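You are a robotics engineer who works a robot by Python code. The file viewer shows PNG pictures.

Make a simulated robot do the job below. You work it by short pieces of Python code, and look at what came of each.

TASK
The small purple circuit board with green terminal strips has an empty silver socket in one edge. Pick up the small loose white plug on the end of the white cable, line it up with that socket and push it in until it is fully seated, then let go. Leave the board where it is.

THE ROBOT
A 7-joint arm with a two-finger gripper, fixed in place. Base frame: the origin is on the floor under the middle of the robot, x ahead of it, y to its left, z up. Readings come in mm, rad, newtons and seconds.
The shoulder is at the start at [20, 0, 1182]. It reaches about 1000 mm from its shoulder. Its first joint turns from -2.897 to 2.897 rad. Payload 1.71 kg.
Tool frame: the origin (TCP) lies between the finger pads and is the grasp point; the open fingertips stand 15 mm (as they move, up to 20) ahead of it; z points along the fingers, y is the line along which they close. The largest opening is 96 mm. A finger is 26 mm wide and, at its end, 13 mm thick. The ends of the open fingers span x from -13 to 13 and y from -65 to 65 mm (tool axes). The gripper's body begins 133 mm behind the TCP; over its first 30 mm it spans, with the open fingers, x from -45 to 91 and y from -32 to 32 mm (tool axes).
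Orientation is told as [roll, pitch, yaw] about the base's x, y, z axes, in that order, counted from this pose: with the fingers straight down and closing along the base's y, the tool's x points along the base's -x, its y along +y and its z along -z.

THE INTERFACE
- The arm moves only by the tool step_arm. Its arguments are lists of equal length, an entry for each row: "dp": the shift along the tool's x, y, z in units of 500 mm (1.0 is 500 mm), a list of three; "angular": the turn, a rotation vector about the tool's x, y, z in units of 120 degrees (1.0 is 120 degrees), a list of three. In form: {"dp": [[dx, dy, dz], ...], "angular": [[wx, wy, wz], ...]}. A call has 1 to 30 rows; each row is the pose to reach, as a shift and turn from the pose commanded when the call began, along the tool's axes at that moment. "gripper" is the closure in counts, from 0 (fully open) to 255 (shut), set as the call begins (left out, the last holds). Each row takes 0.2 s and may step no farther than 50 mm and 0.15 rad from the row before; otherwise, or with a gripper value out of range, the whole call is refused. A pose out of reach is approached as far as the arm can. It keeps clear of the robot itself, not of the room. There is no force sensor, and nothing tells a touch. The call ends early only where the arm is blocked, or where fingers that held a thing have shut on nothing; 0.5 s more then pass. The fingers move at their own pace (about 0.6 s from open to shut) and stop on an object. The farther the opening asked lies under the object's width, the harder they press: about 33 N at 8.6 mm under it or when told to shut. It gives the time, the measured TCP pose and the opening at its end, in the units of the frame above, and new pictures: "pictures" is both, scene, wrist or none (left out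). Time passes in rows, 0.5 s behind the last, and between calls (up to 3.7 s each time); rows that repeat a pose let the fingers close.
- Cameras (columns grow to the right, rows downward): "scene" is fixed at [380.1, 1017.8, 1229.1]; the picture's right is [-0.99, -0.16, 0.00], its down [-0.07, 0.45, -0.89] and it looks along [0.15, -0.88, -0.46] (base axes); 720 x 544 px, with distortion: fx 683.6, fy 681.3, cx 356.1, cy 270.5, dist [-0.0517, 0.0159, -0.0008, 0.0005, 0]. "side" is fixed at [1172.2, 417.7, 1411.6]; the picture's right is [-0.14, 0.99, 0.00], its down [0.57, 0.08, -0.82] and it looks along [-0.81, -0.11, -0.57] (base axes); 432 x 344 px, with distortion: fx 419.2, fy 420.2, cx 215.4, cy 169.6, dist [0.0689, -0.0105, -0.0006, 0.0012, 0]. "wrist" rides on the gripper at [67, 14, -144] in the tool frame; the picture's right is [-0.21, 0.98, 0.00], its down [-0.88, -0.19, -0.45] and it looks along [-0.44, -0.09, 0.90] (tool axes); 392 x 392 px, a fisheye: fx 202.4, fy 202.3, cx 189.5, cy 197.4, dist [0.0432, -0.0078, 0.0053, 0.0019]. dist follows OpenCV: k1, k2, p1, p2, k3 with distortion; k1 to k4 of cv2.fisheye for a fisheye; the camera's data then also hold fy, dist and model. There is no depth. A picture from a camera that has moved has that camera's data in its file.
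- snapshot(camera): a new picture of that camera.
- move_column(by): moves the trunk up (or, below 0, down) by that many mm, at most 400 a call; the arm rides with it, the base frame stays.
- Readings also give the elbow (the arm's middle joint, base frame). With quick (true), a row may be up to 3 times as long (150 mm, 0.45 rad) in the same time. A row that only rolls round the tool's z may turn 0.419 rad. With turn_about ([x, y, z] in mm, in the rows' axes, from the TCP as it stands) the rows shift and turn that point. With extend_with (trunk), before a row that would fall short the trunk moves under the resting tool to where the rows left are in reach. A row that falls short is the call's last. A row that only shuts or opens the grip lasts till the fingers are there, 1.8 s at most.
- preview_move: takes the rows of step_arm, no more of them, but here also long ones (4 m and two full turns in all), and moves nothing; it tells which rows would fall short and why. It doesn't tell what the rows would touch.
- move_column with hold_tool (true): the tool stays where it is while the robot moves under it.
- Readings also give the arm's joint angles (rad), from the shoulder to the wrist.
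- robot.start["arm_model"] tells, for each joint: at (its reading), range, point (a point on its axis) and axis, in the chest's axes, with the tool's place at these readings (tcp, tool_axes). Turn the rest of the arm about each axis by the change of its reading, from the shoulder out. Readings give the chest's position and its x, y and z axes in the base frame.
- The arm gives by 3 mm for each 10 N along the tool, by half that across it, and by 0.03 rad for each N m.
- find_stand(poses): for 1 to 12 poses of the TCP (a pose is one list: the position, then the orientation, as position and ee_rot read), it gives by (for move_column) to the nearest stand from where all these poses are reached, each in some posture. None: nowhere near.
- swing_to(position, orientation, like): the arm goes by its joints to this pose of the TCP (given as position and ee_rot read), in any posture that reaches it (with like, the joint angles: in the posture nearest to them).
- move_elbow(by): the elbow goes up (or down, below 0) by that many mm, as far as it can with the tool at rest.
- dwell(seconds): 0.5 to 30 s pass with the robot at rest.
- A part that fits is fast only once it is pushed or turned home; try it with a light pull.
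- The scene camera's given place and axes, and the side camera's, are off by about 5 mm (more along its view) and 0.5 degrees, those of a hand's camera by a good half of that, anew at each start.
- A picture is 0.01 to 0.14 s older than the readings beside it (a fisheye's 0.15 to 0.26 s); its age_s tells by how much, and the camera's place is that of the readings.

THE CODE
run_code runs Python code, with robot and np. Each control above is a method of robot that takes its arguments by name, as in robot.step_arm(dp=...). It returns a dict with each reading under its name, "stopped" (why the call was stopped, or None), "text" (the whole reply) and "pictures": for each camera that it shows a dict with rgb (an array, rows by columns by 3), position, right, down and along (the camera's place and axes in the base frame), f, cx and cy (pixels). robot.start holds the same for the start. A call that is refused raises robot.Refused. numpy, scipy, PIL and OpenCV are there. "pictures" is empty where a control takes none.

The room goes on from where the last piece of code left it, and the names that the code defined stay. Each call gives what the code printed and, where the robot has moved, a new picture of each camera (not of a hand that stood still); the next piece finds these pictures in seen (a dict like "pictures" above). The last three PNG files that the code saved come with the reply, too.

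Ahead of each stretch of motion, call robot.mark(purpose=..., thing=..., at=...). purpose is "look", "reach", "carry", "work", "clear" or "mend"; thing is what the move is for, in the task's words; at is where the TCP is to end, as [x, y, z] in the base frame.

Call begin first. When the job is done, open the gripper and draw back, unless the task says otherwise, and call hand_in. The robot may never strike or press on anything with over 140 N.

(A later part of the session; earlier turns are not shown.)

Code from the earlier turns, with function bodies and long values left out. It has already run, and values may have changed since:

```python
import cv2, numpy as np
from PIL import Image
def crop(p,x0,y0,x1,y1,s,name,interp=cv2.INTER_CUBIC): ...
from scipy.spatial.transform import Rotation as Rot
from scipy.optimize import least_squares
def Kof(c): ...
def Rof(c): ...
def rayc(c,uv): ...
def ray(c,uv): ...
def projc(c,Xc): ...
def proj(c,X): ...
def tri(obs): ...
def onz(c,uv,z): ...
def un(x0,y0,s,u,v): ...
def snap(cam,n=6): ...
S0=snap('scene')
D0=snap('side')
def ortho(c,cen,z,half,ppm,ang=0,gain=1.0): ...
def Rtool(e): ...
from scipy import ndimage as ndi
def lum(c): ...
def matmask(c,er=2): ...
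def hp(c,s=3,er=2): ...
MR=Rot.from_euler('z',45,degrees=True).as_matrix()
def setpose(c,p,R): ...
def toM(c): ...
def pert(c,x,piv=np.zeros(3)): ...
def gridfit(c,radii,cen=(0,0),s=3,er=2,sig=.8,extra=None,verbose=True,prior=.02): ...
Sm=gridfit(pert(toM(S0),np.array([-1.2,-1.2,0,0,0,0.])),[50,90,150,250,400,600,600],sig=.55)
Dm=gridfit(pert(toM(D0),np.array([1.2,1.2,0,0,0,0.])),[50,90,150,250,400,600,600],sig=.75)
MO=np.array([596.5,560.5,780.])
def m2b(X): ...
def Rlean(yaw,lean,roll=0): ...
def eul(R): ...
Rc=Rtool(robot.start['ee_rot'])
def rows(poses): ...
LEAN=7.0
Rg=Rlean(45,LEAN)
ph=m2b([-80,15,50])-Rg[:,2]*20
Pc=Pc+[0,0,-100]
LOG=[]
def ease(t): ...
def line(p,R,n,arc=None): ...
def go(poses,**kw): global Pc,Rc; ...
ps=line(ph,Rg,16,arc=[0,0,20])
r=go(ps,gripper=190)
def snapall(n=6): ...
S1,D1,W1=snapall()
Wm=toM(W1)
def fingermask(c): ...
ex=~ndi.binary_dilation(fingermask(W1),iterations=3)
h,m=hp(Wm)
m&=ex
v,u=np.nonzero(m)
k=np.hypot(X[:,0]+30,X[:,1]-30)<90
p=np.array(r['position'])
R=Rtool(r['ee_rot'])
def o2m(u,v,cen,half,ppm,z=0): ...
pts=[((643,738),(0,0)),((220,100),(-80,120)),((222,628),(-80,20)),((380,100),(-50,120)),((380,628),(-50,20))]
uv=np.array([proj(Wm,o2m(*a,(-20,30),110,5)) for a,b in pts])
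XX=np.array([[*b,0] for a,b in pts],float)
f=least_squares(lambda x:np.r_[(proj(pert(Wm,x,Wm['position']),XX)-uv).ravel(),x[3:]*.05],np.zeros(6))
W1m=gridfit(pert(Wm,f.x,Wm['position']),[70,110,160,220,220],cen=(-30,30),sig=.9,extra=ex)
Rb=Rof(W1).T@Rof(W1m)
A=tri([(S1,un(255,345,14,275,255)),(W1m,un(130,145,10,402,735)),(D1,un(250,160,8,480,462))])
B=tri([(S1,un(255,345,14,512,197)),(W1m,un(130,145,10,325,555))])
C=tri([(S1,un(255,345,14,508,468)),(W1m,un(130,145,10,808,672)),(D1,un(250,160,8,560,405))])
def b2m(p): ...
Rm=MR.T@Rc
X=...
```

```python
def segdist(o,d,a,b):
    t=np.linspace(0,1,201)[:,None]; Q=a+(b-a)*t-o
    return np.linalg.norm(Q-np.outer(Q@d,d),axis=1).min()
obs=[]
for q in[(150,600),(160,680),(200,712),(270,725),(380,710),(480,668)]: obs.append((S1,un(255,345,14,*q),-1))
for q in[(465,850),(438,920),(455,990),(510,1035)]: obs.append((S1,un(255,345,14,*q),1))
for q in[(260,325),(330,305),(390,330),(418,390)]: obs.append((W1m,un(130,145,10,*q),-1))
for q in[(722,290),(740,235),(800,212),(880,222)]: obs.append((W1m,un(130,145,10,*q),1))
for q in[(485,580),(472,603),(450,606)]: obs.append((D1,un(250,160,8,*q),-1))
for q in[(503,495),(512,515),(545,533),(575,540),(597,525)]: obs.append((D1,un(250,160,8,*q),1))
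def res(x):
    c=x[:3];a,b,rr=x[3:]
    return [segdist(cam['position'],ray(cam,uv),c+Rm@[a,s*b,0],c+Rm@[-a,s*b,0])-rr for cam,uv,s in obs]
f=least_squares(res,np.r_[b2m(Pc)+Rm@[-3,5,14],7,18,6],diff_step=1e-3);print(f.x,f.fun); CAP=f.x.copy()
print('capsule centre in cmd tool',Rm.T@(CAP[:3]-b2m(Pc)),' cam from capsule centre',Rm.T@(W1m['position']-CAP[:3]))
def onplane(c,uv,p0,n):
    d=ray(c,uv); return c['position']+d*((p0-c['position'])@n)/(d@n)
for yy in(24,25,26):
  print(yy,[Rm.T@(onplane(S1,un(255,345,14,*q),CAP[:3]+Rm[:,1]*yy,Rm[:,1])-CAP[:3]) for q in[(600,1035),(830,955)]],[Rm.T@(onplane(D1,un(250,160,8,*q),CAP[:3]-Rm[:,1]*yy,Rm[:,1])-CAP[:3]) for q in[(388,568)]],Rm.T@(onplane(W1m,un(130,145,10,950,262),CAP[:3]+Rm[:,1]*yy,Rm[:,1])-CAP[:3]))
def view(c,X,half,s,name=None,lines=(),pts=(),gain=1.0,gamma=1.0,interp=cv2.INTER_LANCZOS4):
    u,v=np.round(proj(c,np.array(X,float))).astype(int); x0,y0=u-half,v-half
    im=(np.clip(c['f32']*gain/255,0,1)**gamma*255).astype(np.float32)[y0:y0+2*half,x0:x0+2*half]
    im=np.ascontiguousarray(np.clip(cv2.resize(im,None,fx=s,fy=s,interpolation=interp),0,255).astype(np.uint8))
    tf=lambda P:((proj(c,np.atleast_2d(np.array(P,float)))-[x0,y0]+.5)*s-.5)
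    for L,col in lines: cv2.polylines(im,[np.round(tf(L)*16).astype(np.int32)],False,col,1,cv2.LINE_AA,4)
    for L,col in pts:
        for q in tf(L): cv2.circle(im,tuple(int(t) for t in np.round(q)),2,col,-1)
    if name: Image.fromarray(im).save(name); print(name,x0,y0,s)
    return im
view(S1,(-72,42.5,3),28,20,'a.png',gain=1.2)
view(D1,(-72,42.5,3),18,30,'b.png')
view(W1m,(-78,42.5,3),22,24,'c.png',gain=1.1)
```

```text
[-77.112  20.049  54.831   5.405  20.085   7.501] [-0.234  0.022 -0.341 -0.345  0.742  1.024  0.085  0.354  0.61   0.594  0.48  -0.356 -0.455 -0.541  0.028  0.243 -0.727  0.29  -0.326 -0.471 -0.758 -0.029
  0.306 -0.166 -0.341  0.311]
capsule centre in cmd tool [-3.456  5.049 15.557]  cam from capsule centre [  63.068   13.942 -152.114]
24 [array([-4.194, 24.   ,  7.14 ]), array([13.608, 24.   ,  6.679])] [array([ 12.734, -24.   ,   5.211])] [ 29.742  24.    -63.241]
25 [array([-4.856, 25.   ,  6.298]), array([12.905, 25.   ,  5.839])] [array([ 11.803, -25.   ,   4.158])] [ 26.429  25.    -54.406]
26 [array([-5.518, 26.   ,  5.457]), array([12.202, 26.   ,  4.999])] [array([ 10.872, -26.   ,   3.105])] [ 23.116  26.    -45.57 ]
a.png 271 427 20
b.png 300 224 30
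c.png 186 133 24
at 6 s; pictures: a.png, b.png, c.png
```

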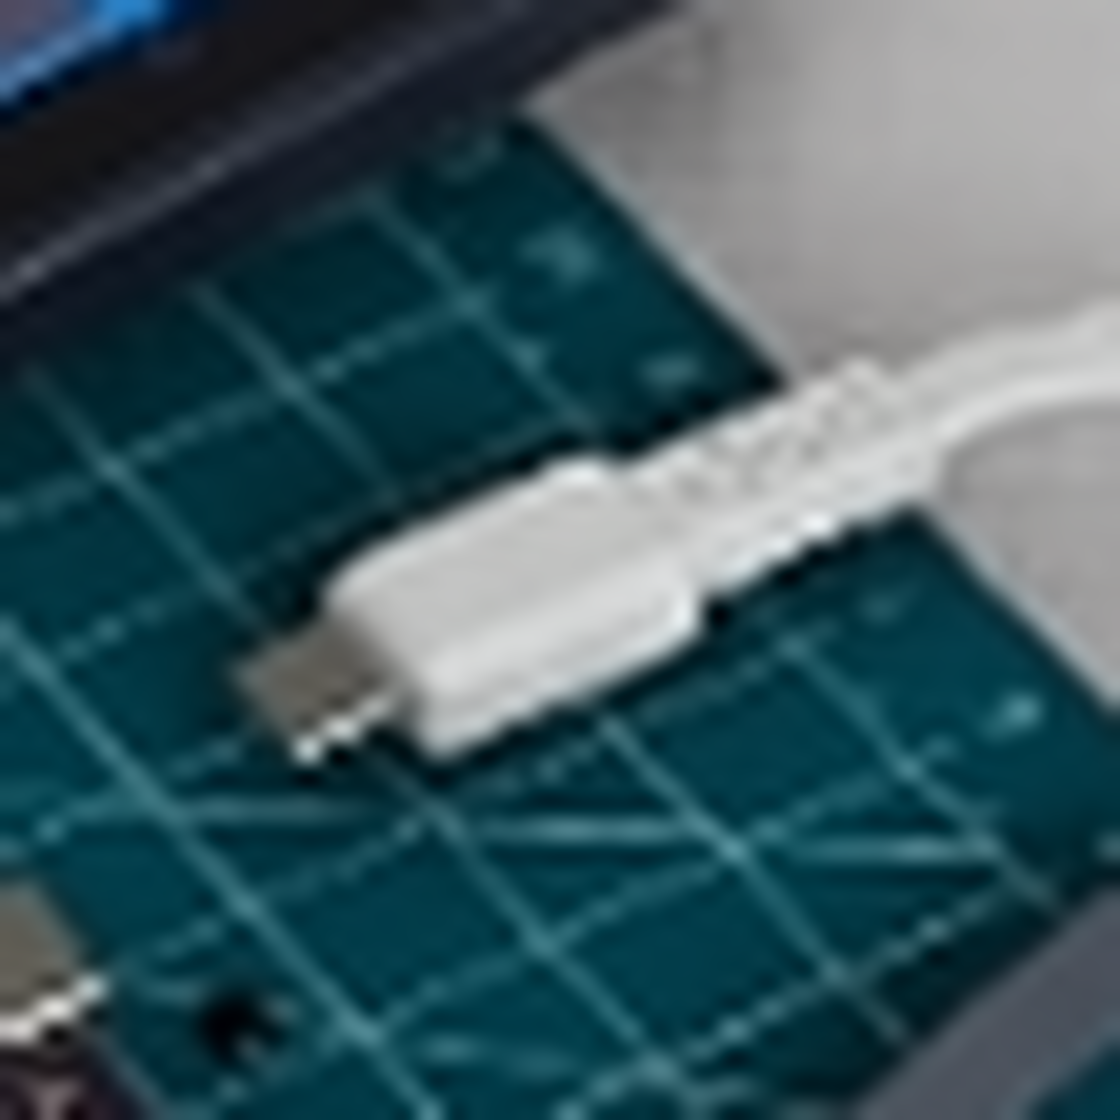

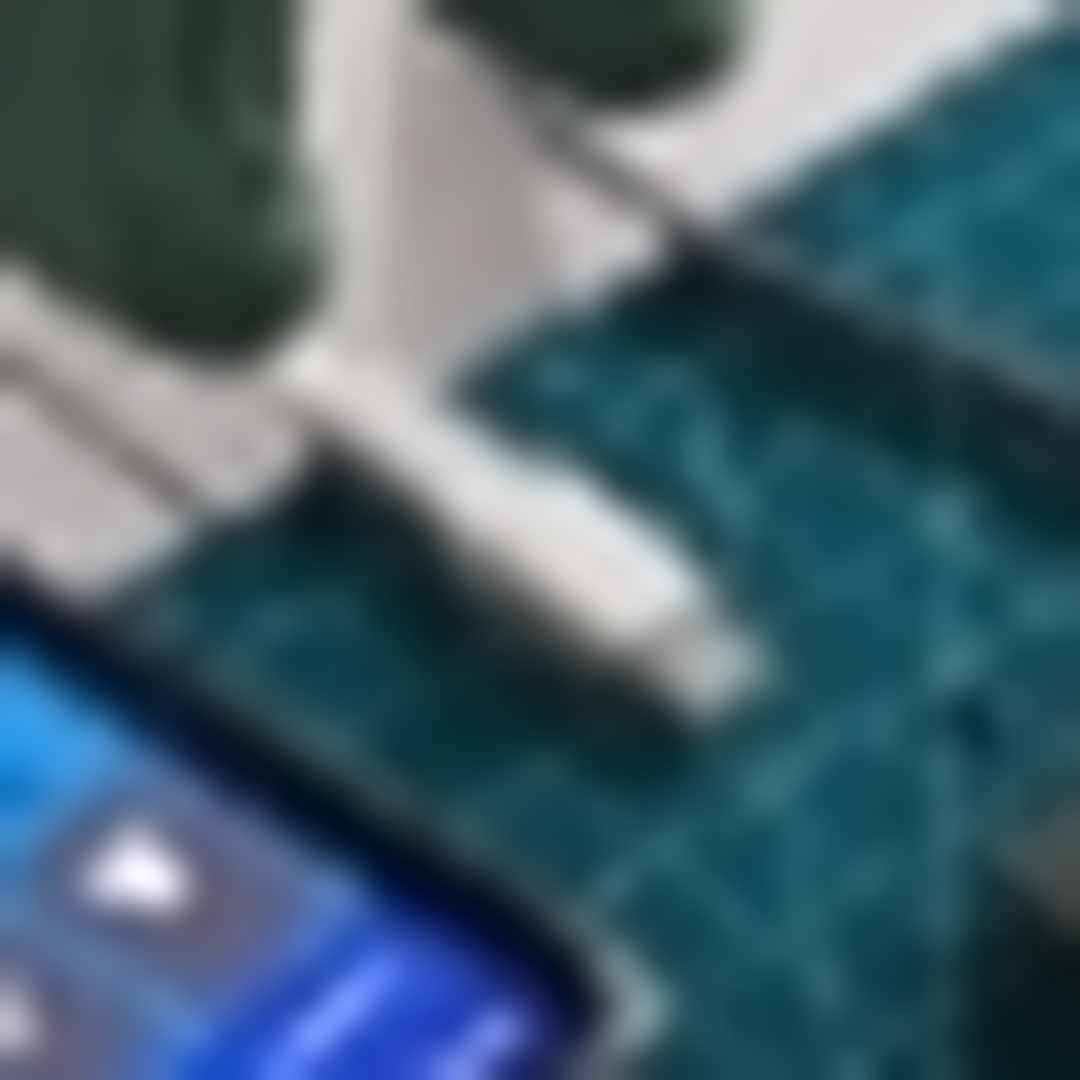

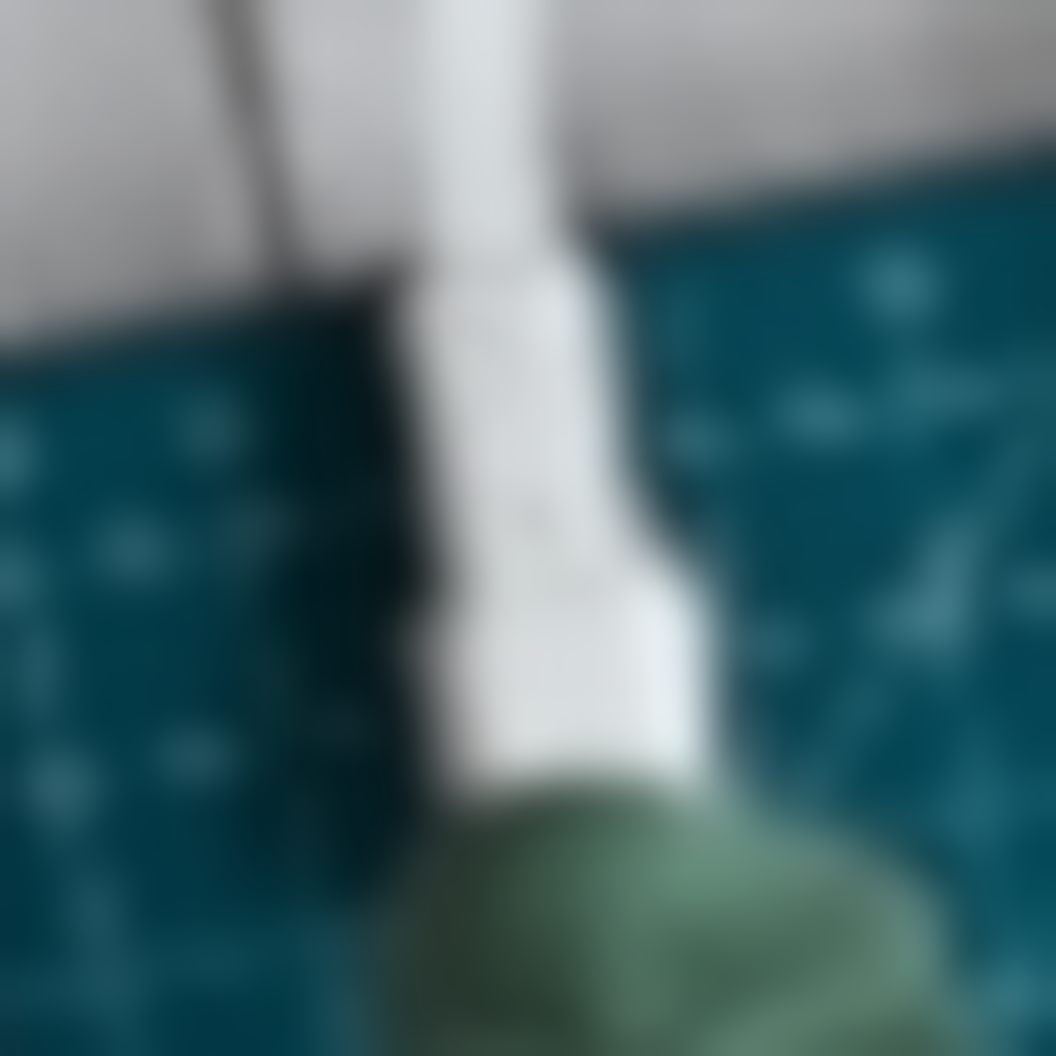

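```python
def prism(x0,x1,w,h,ct=0,cb=None,y=0,z=0):
    cb=ct if cb is None else cb
    N=[[1,0,0],[-1,0,0],[0,1,0],[0,-1,0],[0,0,1],[0,0,-1]]; d=[x1,-x0,w/2+y,w/2-y,h/2+z,h/2-z]
    for sz,c in((1,ct),(-1,cb)):
        if c:
            for sy in(1,-1): N.append([0,sy,sz]); d.append(w/2+h/2-c+sy*y+sz*z)
    return np.array(N,np.float32),np.array(d,np.float32)
class Patch:
    def __init__(s,c,X,half,psf,maskfn=None,ss=6,gam=1.0,bg=None):
        s.c=c;s.ss=ss;s.psf=psf;u,v=np.round(proj(c,np.array(X,float))).astype(int); s.x0,s.y0=u-half,v-half;n=s.n=2*half
        g=(np.arange(n*ss)+.5)/ss-.5; U,V=np.meshgrid(g+s.x0,g+s.y0)
        rs=np.random.RandomState(0); J=(rs.rand(U.size,2)-.5)/ss
        s.d=ray(c,np.c_[U.ravel(),V.ravel()]+J).astype(np.float32); s.gam=gam
        s.im=255*(c['f32'][s.y0:s.y0+n,s.x0:s.x0+n]/255)**gam
        U,V=np.meshgrid(np.arange(n)+s.x0,np.arange(n)+s.y0); s.uv=np.c_[U.ravel(),V.ravel()].astype(float)
        s.m=np.ones((n,n),bool) if maskfn is None else maskfn(c,s.uv).reshape(n,n)
        s.bg=None if bg is None else 255*(bg[s.y0:s.y0+n,s.x0:s.x0+n]/255)**gam
    def labels(s,objs):
        best=np.full(len(s.d),1e9,np.float32); lab=np.zeros(len(s.d),np.int32); k=1; grp=[0]
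        gi=0
        for p,R,parts in objs:
            o=(R.T@(s.c['position']-p)).astype(np.float32); d=s.d@R.astype(np.float32)
            for N,dd in parts:
                gi+=1
                den=N@d.T; t=(dd-N@o)[:,None]/den
                tin=np.where(den<0,t,-1e9); ti=tin.max(0); to=np.where(den>0,t,1e9).min(0)
                h=np.nonzero((ti<to)&(ti<best))[0]; best[h]=ti[h]; lab[h]=k+tin[:,h].argmax(0); k+=len(N); grp+=[gi]*len(N)
        return lab,k,np.array(grp)
    def basis(s,objs,psf=None):
        lab,k,grp=s.labels(objs); n=s.n;q=s.ss//2; sg,a,s2=s.psf if psf is None else psf
        if not hasattr(s,'idx'):
            i=np.arange(n*s.ss)//q; s.idx=(i[:,None]*2*n+i[None,:]).ravel()
        B=np.bincount(lab*(4*n*n)+s.idx,minlength=k*4*n*n).reshape(k,2*n,2*n).astype(np.float32)/q/q
        out=np.zeros((k,n,n),np.float32)
        for i in range(k):
            if B[i].any():
                b=cv2.resize(cv2.GaussianBlur(B[i],(17,17),2*abs(sg)+1e-3),(n,n),interpolation=cv2.INTER_AREA)
                out[i]=b+a*(b-cv2.GaussianBlur(b,(13,13),abs(s2)))
        return out,grp
    def res(s,objs,psf=None,full=False):
        B,grp=s.basis(objs,psf); k=len(B); out=np.zeros_like(s.im); s.col=np.zeros((k,3))
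        G=(grp[:,None]==grp[None,:]).astype(float); Rg_=.15*(np.eye(k)-G/G.sum(1)[:,None])+1e-4*np.eye(k)
        gx,gy=np.meshgrid(np.linspace(-1,1,s.n),np.linspace(-1,1,s.n))
        for ch in range(3):
            E=[B[0]*gx,B[0]*gy]+([] if s.bg is None else [B[0]*(s.bg[...,ch]-s.bg[...,ch].mean())/20])
            F=np.concatenate([B,E]); A=F[:,s.m].T.astype(float)
            H=A.T@A; H[:k,:k]+=Rg_.T@Rg_; H+=1e-7*np.eye(len(H))
            co=np.linalg.solve(H,A.T@s.im[...,ch][s.m]); out[...,ch]=np.tensordot(co,F,1); s.col[:,ch]=co[:k]
        if full: return out
        return (out-s.im)[s.m].ravel()
    def show(s,objs,size=480,gain=1.2):
        o=s.res(objs,full=True); L=[s.im,o*s.m[...,None]+s.im*.3*~s.m[...,None]]
        L=[255*(np.clip(x,0,255)/255)**(1/s.gam)*gain for x in L]
        return np.vstack([np.clip(cv2.resize(x.astype(np.float32),(size,size),interpolation=cv2.INTER_CUBIC),0,255).astype(np.uint8) for x in L])
def gn(fun,x,steps,it=12,hub=10,verbose=True):
    x=np.array(x,float);steps=np.array(steps,float);lam=1e-3
    cost=lambda r:(2*hub*hub*(np.sqrt(1+(r/hub)**2)-1)).sum()
    r=fun(x);c=cost(r)
    for i in range(it):
        J=np.array([(fun(x+e*steps)-fun(x-e*steps))/2 for e in np.eye(len(x))]).T
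        w=1/np.sqrt(1+(r/hub)**2);H=J.T@(J*w[:,None]);g=J.T@(w*r);ok=False
        for t in range(7):
            dx=-np.linalg.solve(H+lam*np.diag(np.diag(H))+1e-9*np.eye(len(x)),g); r2=fun(x+dx*steps);c2=cost(r2)
            if c2<c: x=x+dx*steps;r=r2;dc=c-c2;c=c2;lam/=4;ok=True;break
            lam*=6
        if not ok or dc<5e-4*c: break
    sd=np.sqrt(np.diag(np.linalg.inv(H+1e-9*np.eye(len(x))))*c/len(r))*steps*3
    if verbose: print('rms',round(np.sqrt(c/len(r)),2),'it',i,'\n x',x,'\n sd',sd)
    return x
def pose(x): return np.array(x[:3]),Rot.from_euler('xyz',x[3:6],degrees=True).as_matrix()
def plugparts(d):
    Ls,Ws,Hs,Lb,Wb,Hb,cb,Wr,Hr=d
    return [prism(0,Ls,Ws,Hs,.3,.6),prism(-Lb,0,Wb,Hb,cb),prism(-Lb-14,-Lb,Wr,Hr,1.2)]
def mk(x0,x1,y0,y1,z):
    def f(c,uv):
        X=onz(c,uv,z); m=(X[:,0]>x0)&(X[:,0]<x1)&(X[:,1]>y0)&(X[:,1]<y1); return m
    return f
PS=Patch(S0 if False else setpose(S0,Sm['position'],Rof(Sm)),(-70,42.5,3),24,(.5,.8,1.2),mk(-87,-52,32,53,3.5))
PD=Patch(setpose(D0,Dm['position'],Rof(Dm)),(-70,42.5,3),13,(.7,.3,1.2),mk(-87,-50,30,55,3.5),ss=10)
PW=Patch(W1m,(-80,42.5,3),14,(.9,.3,1.5),mk(-87.5,-72.5,33,52,3.5))
d0=np.array([6,6.85,1.8,15.5,10.6,6.6,1.4,7,5.5])
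import time;t0=time.time()
def fun(x):
    o=[(*pose(x),plugparts(x[6:15]))]
    return np.r_[PS.res(o,x[15:18]),PD.res(o,(x[18],x[19],1.3)),PW.res(o,(x[20],x[21],1.5)),(x[6:15]-d0)*8]
xp=gn(fun,np.r_[-61.5,42.5,3.4,0,0,0,d0,.5,.8,1.2,.7,.3,.9,.3],[.1]*3+[1,.5,.5]+[.15]*9+[.05]*7,it=15);print(time.time()-t0)
PS.psf=xp[15:18];PD.psf=(xp[18],xp[19],1.3);PW.psf=(xp[20],xp[21],1.5)
o=[(*pose(xp),plugparts(xp[6:15]))]
Image.fromarray(np.hstack([q.show(o) for q in(PS,PD,PW)])).save('a.png')
```

```text
code13:26: RuntimeWarning: divide by zero encountered in divide
  den=N@d.T; t=(dd-N@o)[:,None]/den
rms 7.35 it 4 
 x [-61.966  42.863   3.48   -3.347  -0.014  -0.125   6.531   6.983   1.394  13.873  11.14    5.969   1.494   7.17    5.404   0.343   0.399   0.988   0.581
  -0.022   1.334   0.532] 
 sd [0.073 0.073 0.076 0.661 0.299 0.269 0.274 0.157 0.201 0.107 0.127 0.12  0.064 0.187 0.244 0.062 0.292 0.48  0.126 0.3   0.153 0.471]
4.0224339962005615
at 6 s; pictures: a.png
```

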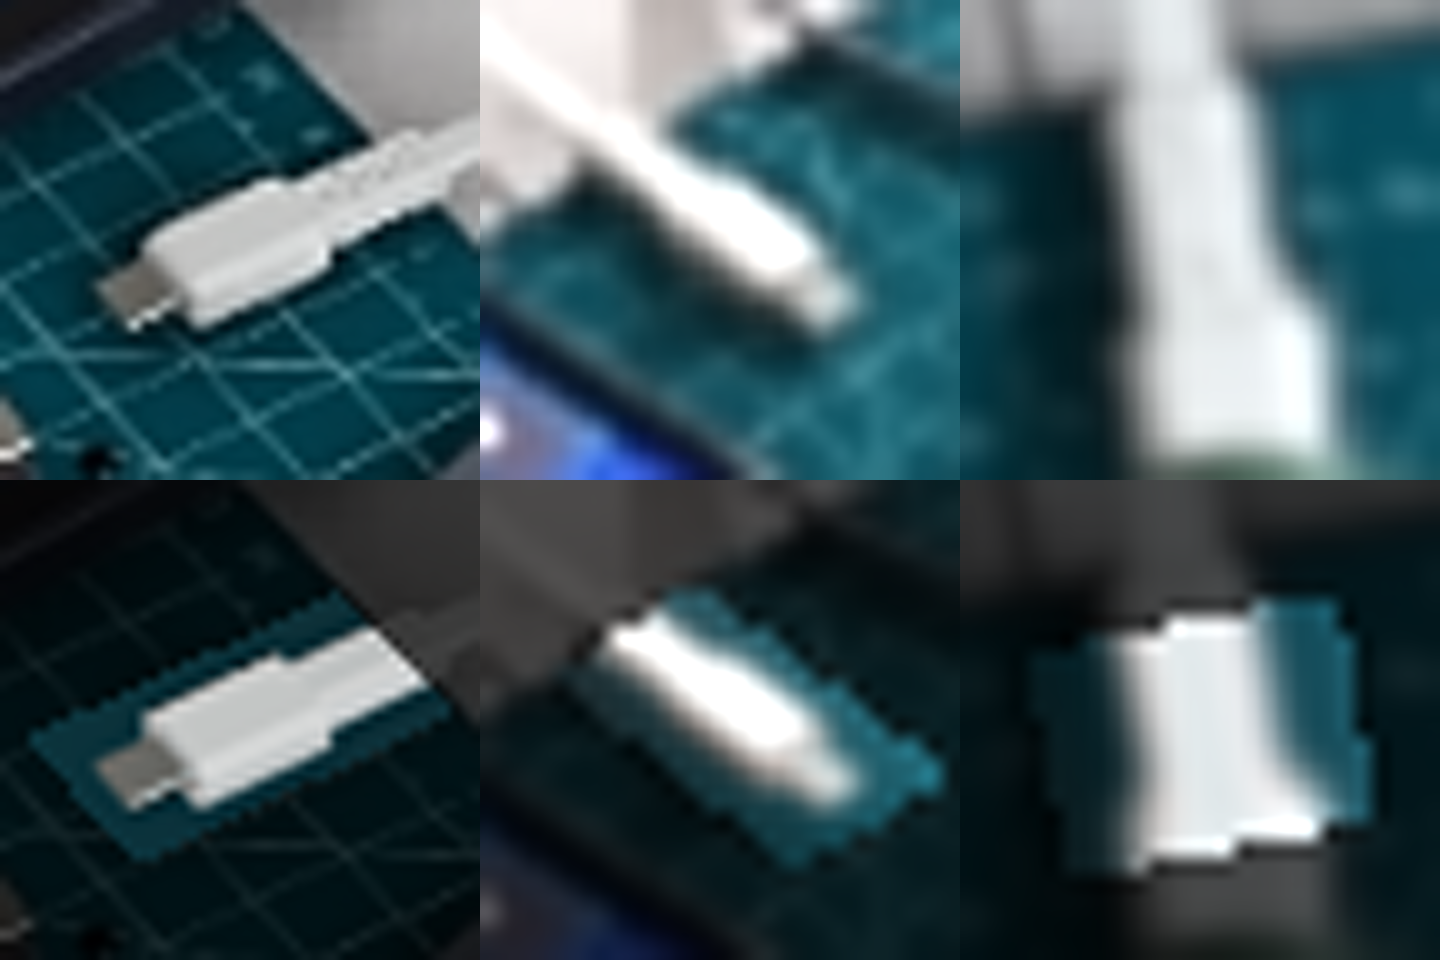

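```python
import warnings; warnings.filterwarnings('ignore')
# hand-eye: 'cap' frame = centre between the rounded fingertip ends, tool axes
HE_p=Rm.T@(W1m['position']-CAP[:3]); HE_R=Rof(W1m)@Rm
capP=CAP[:3].copy(); capR=Rm.copy()
def capfrom(w):
    R=Rof(w).T@HE_R; return w['position']-R@HE_p,R
def camfrom(w,p,R): return setpose(w,p+R@HE_p,HE_R@R.T)
def measure(pg,Rg_,n=8):
    s,d,w=snapall(n)
    ex=~ndi.binary_dilation(fingermask(w),iterations=3)
    w=gridfit(camfrom(w,pg,Rg_),[90,160,200,200],cen=(-30,30),sig=.9,extra=ex,verbose=False,prior=.1)
    p,R=capfrom(w); LOG[-1].update(Wm=w,cap=p,capR=R)
    print('cc',round(w['cc'],3),'cap',p,'exp',pg,'rpy',np.degrees(eul(R)),'cam',w['position'])
    return s,d,w,p,R
tgt=np.array([-72.8,42.85,12.5]); dm=tgt-capP
ps=[]
for k in range(1,9):
    t=k/8; sxy=ease(min(1,t*1.45)); sz=ease(t)
    ps.append((Pc+MR@(dm*[sxy,sxy,sz]),Rc))
r=go(ps)
S2,D2,W2,capP,capR=measure(tgt,capR)
view(S2,(-65,48,10),50,11,'a.png',gain=1.4)
view(D2,(-65,48,10),30,18,'b.png')
_=view(W2,(-62,45,3),50,11,'c.png',gain=1.3)
```

```text
time: 7.9
position: [514.2, 533.4, 810.0]
ee_rot: [-0.003, -0.122, 0.78]
finger_gap: 24.2
joint angles: [-0.78, 1.126, 0.147, 1.019, -0.199, 0.876, 0.173]
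elbow: [286.1, 272.5, 1222.6]
joints allow a turn about the tool's z of: [3.316, -3.491]
trunk travel left (down, up): [-162.0, 224.0]
chest position: [17.9, -0.1, 1081.0]
chest axes: [[0.9999, 0.0, -0.0167], [-0.0001, 1.0, -0.0001], [0.0167, 0.0001, 0.9999]]
cmd [514.527 531.986 807.52 ] [ 0.    -0.122  0.785] stopped None
cc 0.753 cap [-73.201  43.644  13.772] exp [-72.8   42.85  12.5 ] rpy [-0.067 -6.988 -0.024] cam [-154.298   57.798  157.067]
a.png 245 406 11
b.png 293 210 18
c.png 142 139 11
at 8 s; pictures: scene, wrist, side, a.png, b.png, c.png
```

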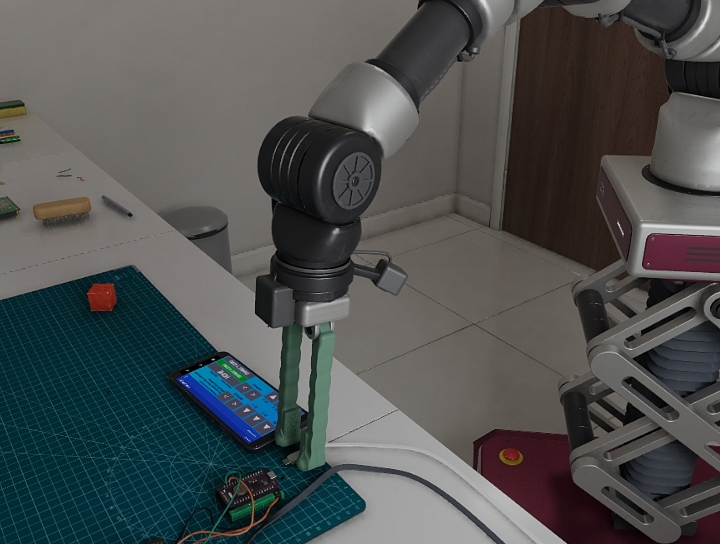

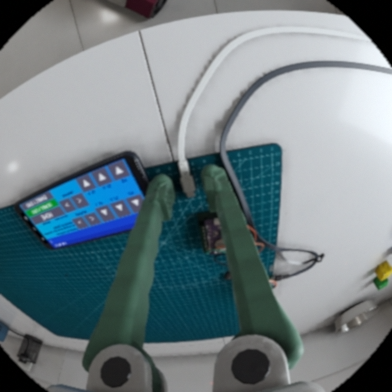

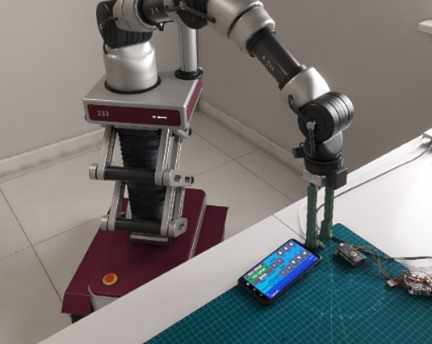

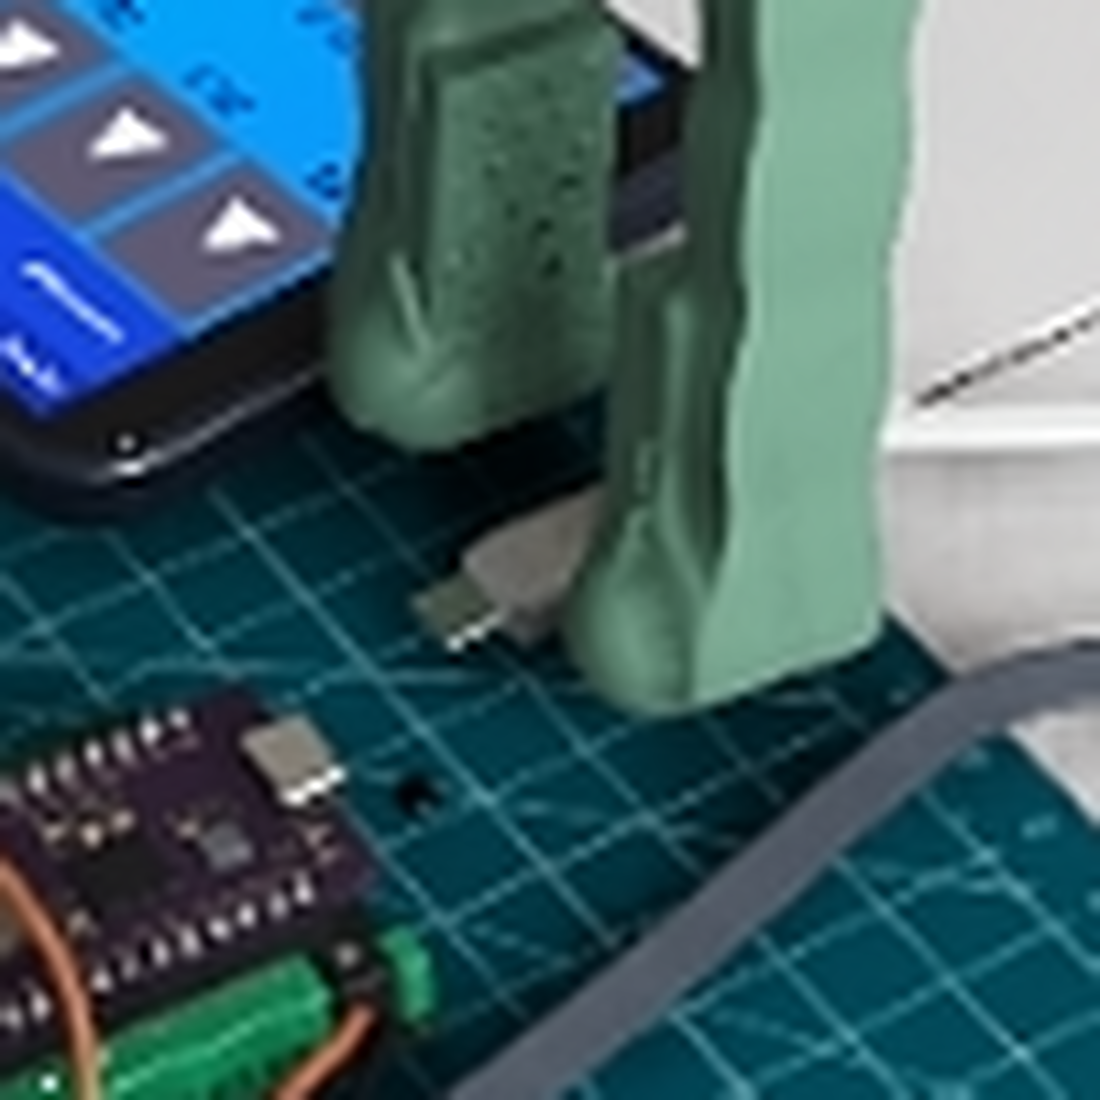

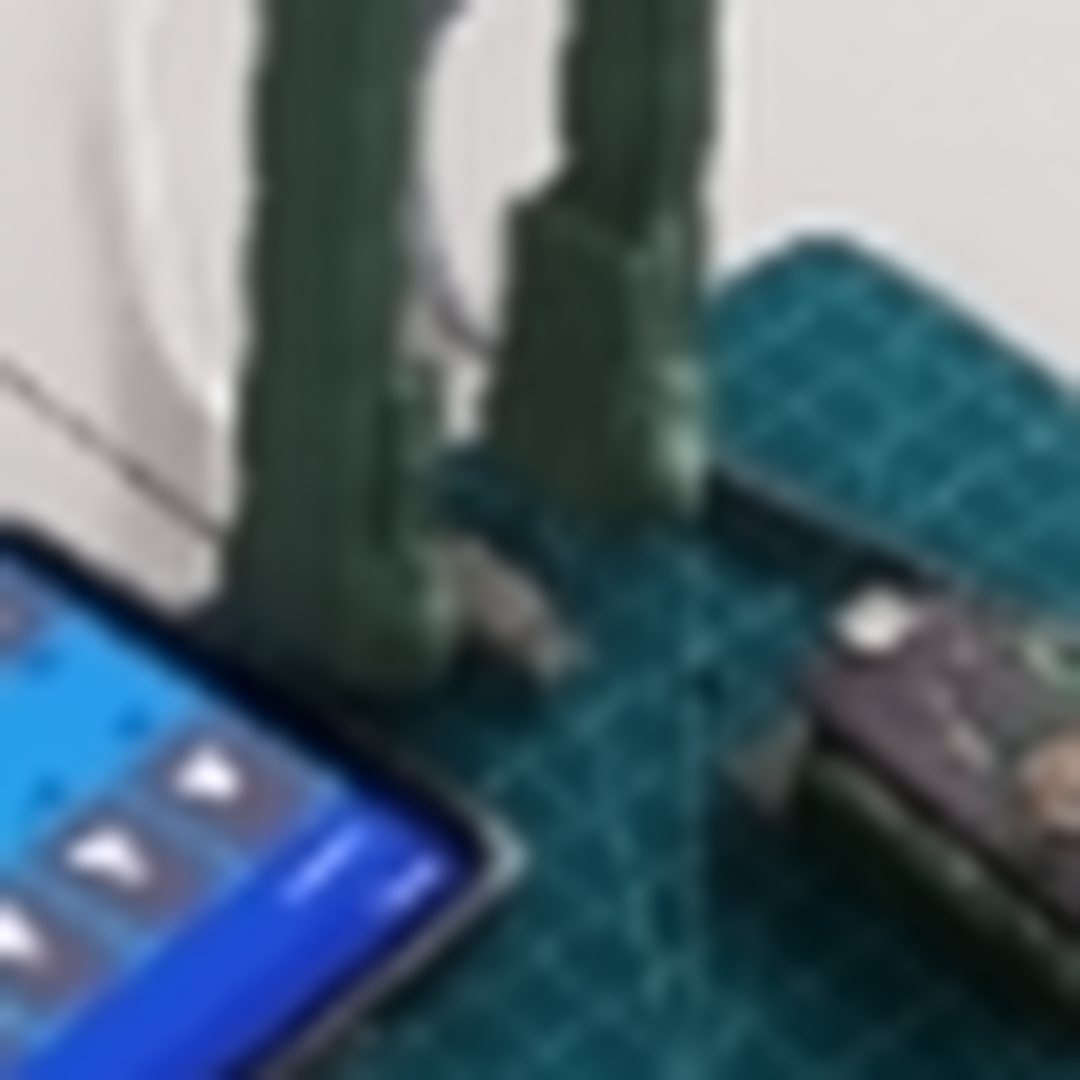

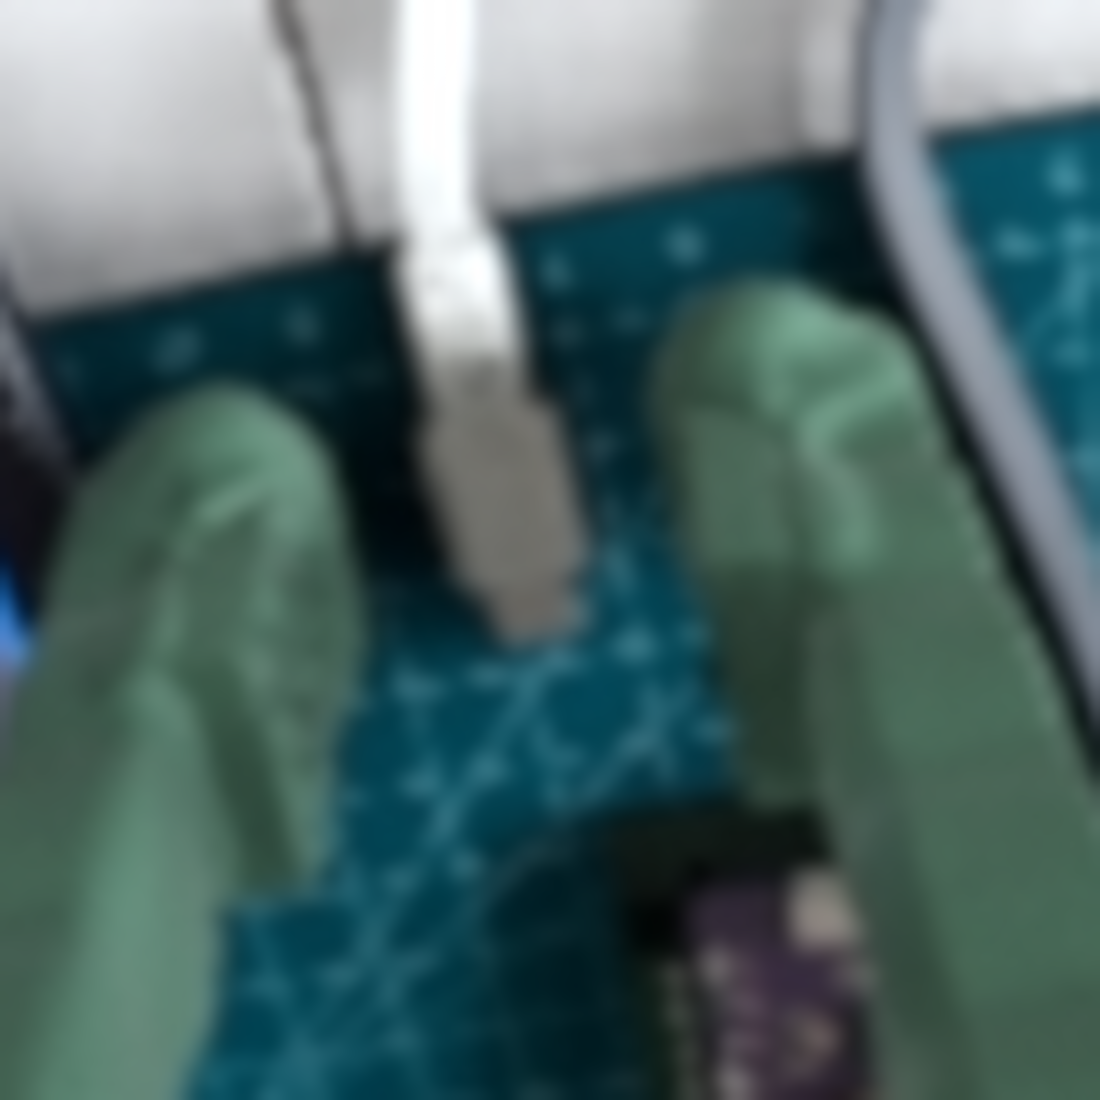

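```python
tgt=np.array([-72.6,42.85,7.0]); dm=tgt-capP
r=go(line(Pc+MR@dm,Rc,3))
S3,D3,W3,capP,capR=measure(tgt,capR)
def track(a,b,X,half=14):
    u,v=np.round(proj(a,X)).astype(int); A=lum(a);B=lum(b)
    T=A[v-half:v+half,u-half:u+half]; m=cv2.matchTemplate(B[max(v-half-50,0):v+half+50,u-half-50:u+half+50],T,cv2.TM_CCOEFF_NORMED); j,i=np.unravel_index(m.argmax(),m.shape)
    A=cv2.GaussianBlur(A,(0,0),.8);B=cv2.GaussianBlur(B,(0,0),.8);T=A[v-half:v+half,u-half:u+half]
    V,U=np.mgrid[v-half:v+half,u-half:u+half]; Bs=ndi.spline_filter(B)
    f=least_squares(lambda x:(ndi.map_coordinates(Bs,[V+x[1],U+x[0]],prefilter=False)*x[2]+x[3]-T).ravel(),[i-50,j-50,1,0.],loss='soft_l1',f_scale=2)
    return f.x[:2]
p2,R2=LOG[-2]['cap'],LOG[-2]['capR']
for loc in([-6,24,-8],[-3,-14,-25]):
    X=p2+R2@loc; print(track(S2,S3,X,7),proj(S3,capP+capR@loc)-proj(S2,X))
view(S3,(-65,48,10),50,11,'a.png',gain=1.4)
view(D3,(-65,48,10),30,18,'b.png')
_=view(W3,(-62,45,3),50,11,'c.png',gain=1.3)
```

```text
time: 8.6
position: [514.0, 533.0, 805.1]
ee_rot: [-0.003, -0.122, 0.78]
finger_gap: 24.2
joint angles: [-0.78, 1.134, 0.147, 1.016, -0.199, 0.871, 0.171]
elbow: [287.4, 270.4, 1219.2]
joints allow a turn about the tool's z of: [3.316, -3.491]
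trunk travel left (down, up): [-162.0, 224.0]
chest position: [17.4, -0.5, 1081.0]
chest axes: [[0.9999, 0.0, -0.0162], [0.0, 1.0, 0.0002], [0.0162, -0.0002, 0.9999]]
cmd [515.514 531.85  800.748] [ 0.    -0.122  0.785] stopped None
cc 0.744 cap [-73.023  43.508   9.528] exp [-72.6   42.85   7.  ] rpy [-0.053 -7.061  0.011] cam [-154.312   57.576  152.723]
[0.271 3.728] [-0.023  3.542]
[0.316 3.842] [0.026 3.554]
a.png 245 406 11
b.png 293 210 18
c.png 142 142 11
at 9 s; pictures: scene, wrist, side, a.png, b.png, c.png
```

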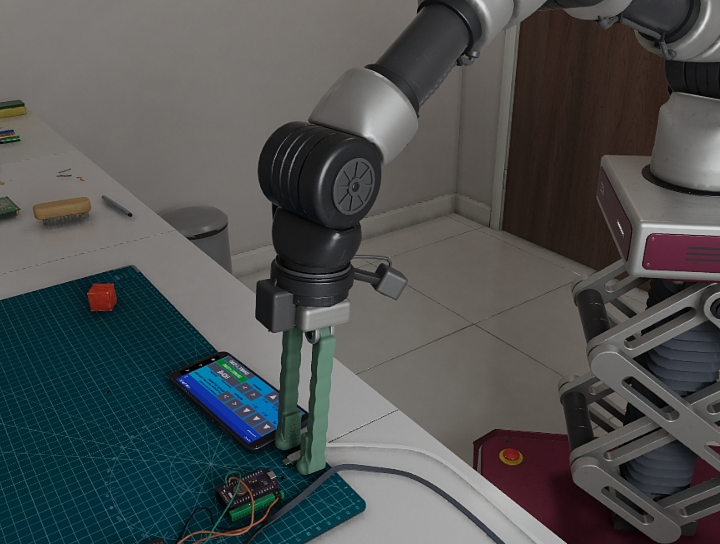

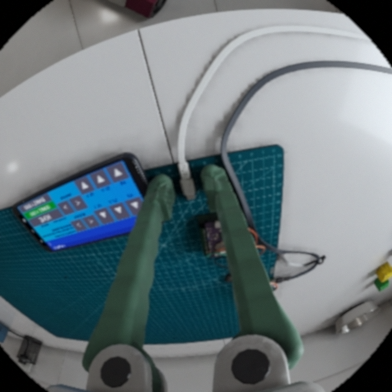

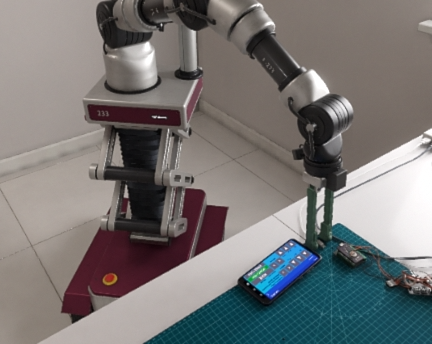

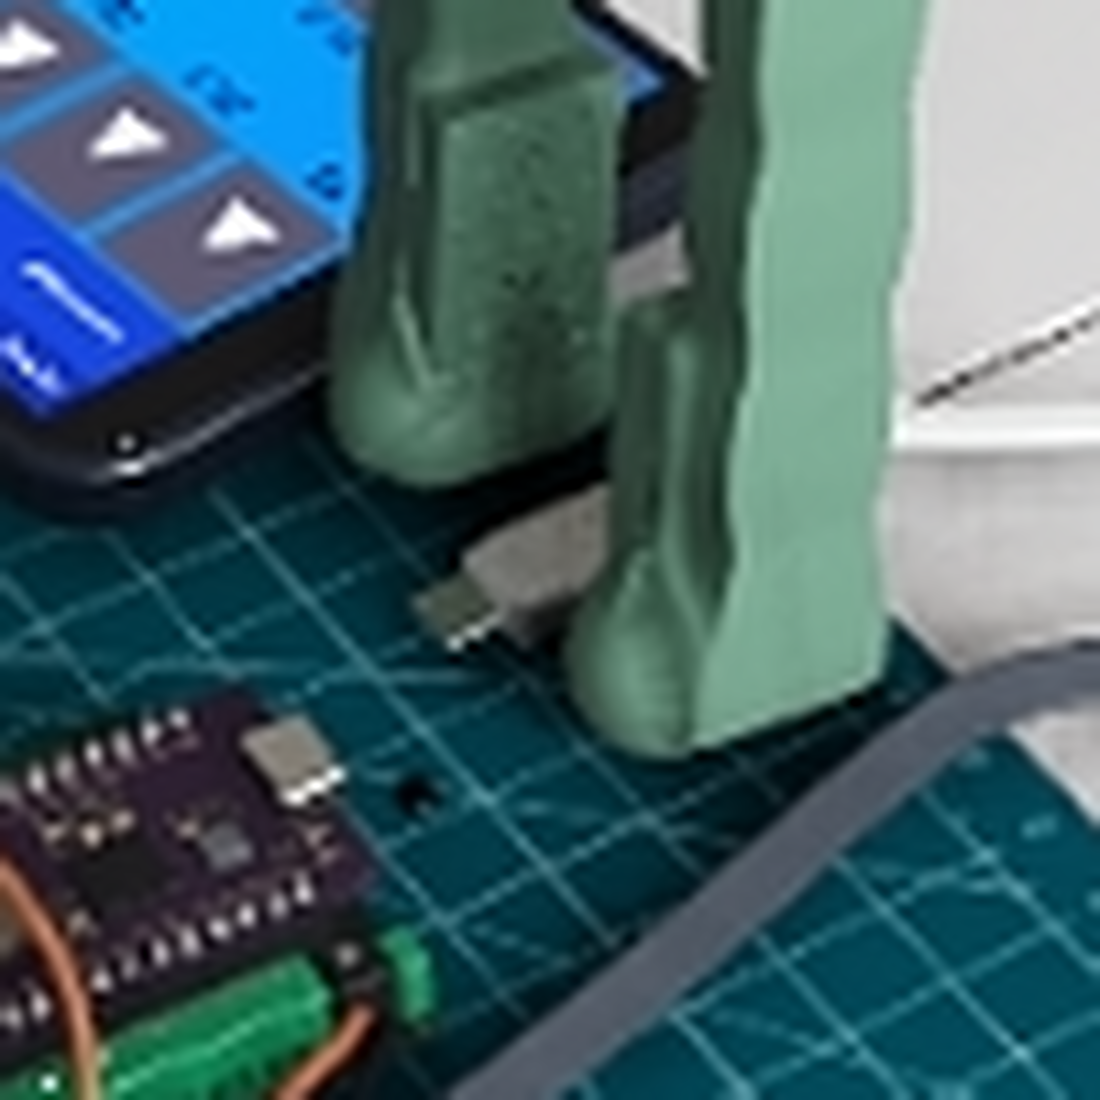

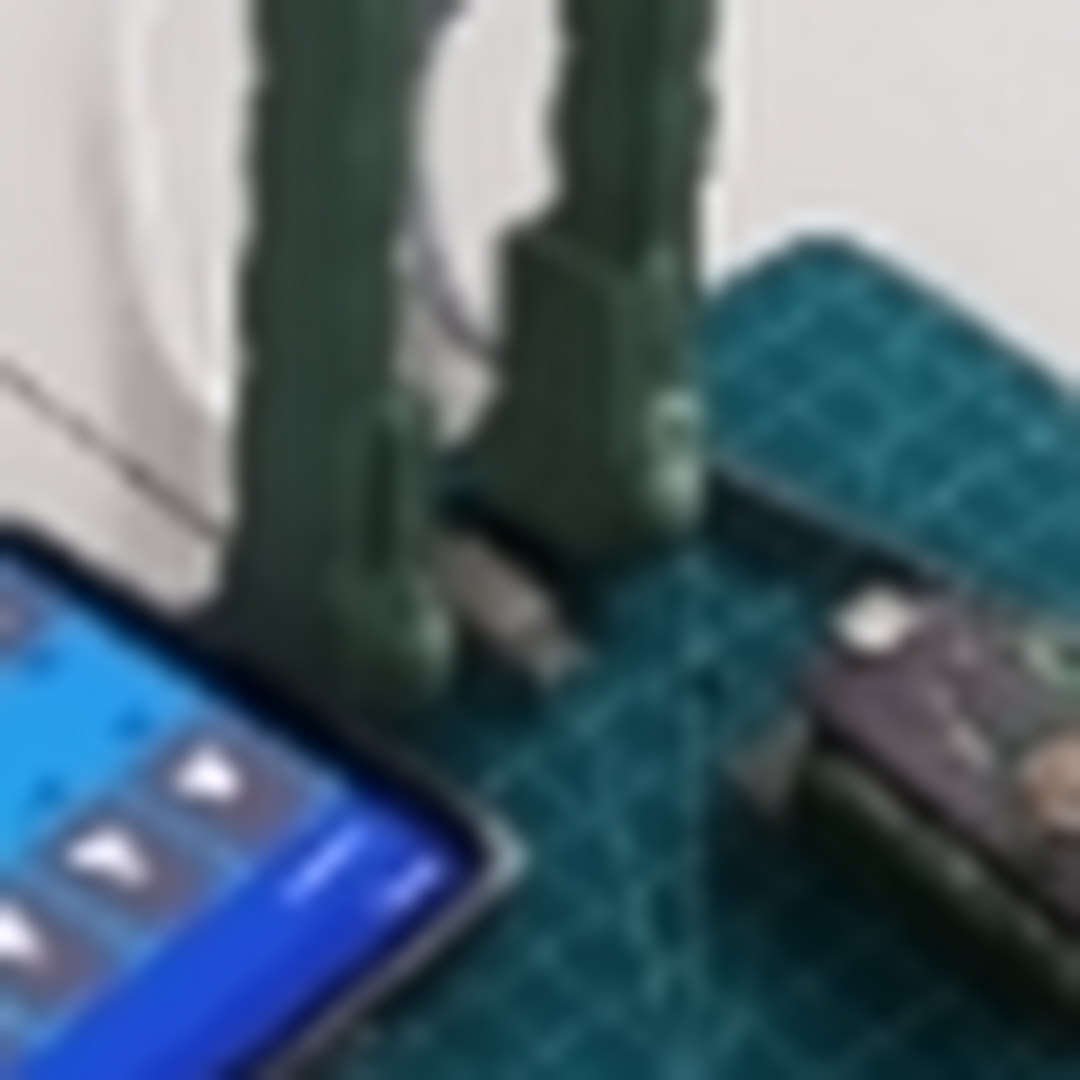

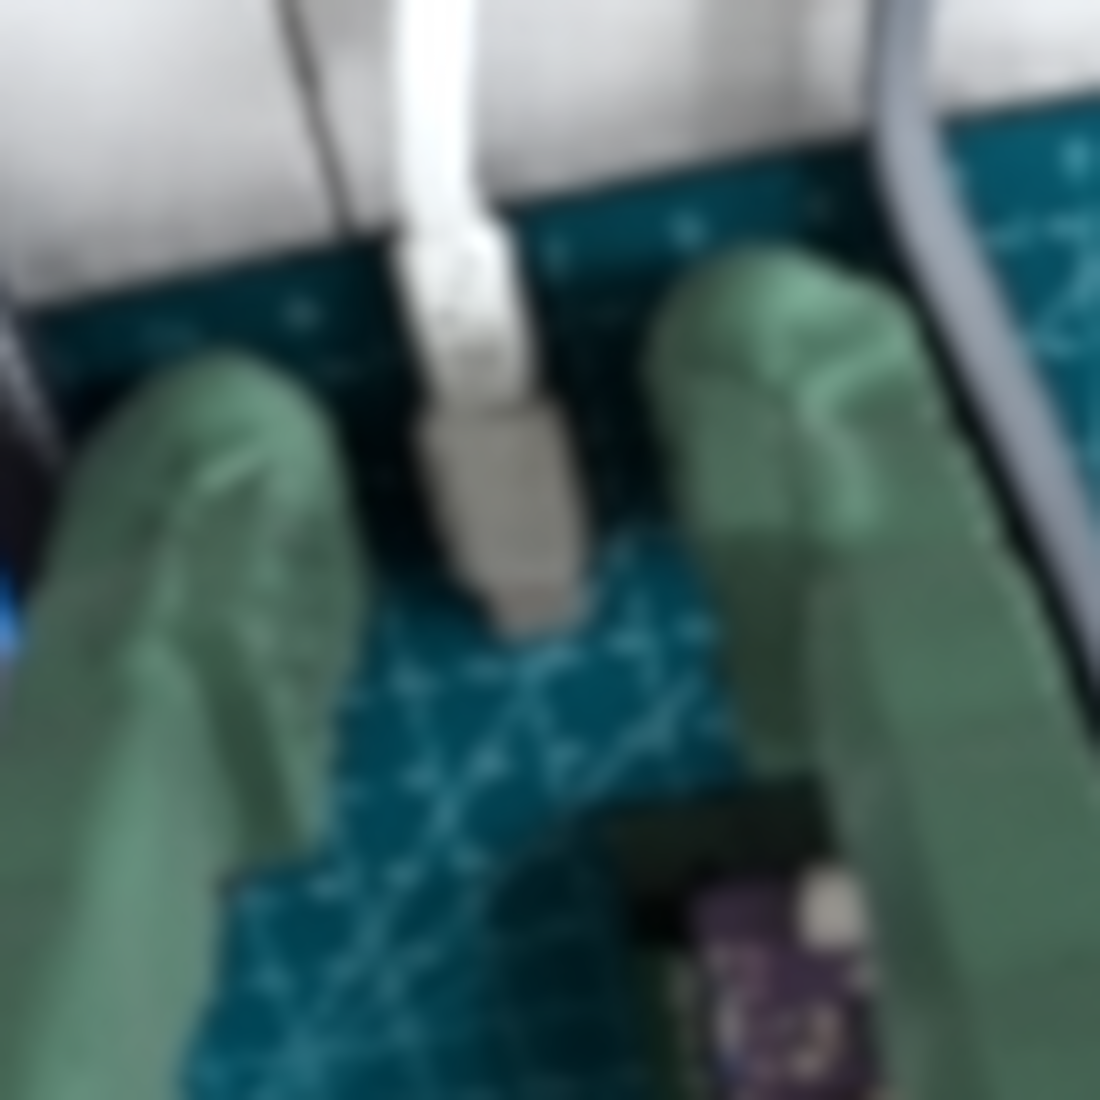

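```python
S3b,D3b,W3b,capP,capR=measure(capP,capR)
for loc in([-6,24,-8],[-3,-14,-25],[0,20,-130]):
    X=capP+capR@loc; print(track(S3,S3b,X,7),track(S3b,S2,X,7),proj(S3,p2+R2@loc)-proj(S2,X))
p1,R1=CAP[:3],Rm
for loc in([-3,-14,-25],[-30,0,-150]):
    X=capP+capR@loc; print('vs1',track(S3b,S1,X,7),proj(S3,p1+R1@loc)-proj(S2,X))
AM=robot.start['arm_model']
def fk(q):
    R=np.eye(3);t=np.zeros(3)
    for a,p,ax,qq in zip(AM['at'],AM['point'],AM['axis'],q):
        Q=Rot.from_rotvec(np.array(ax)*(qq-a)).as_matrix(); p=np.array(p); t=t+R@(p-Q@p); R=R@Q
    C=np.array(robot.start['chest axes']).T
    return C@(R@np.array(AM['tcp'])+t)
for l in LOG: print(MR.T@fk(l['r']['joint angles'])-b2m(l['Pc']), b2m(l['r']['position'])-b2m(l['Pc']), b2m(l['W']['position']-l['Rc']@[67,14,-144])-b2m(l['Pc']), l.get('cap',CAP[:3])-b2m(l['Pc']))
_=view(S3b,(-72,43,3),30,18,'a.png',gain=2.2,gamma=.6)
```

```text
cc 0.744 cap [-73.026  43.506   9.533] exp [-73.023  43.508   9.528] rpy [-0.05  -7.061  0.011] cam [-154.316   57.565  152.729]
[0.001 0.011] [-0.271 -3.707] [ 0.021 -3.533]
[-0.003 -0.002] [-0.351 -3.872] [-0.026 -3.547]
[-0.001  0.001] [-0.306 -4.413] [-0.049 -4.175]
vs1 [ 31.358 -36.   ] [-11.743 -52.722]
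vs1 [29.661 38.107] [-13.403 -60.061]
[ 794.093    0.798 -290.889] [1.262 2.112 1.849] [-0.885  2.325  3.888] [  5.326   5.049 -15.02 ]
[ 795.747    0.073 -291.287] [0.768 1.231 2.48 ] [1.097 1.656 3.619] [  4.925   5.843 -13.748]
[ 795.483    1.029 -289.08 ] [-0.257  1.884  4.352] [0.566 1.814 5.391] [  4.499   6.499 -11.215]
a.png 269 426 18
at 9 s; pictures: a.png
```

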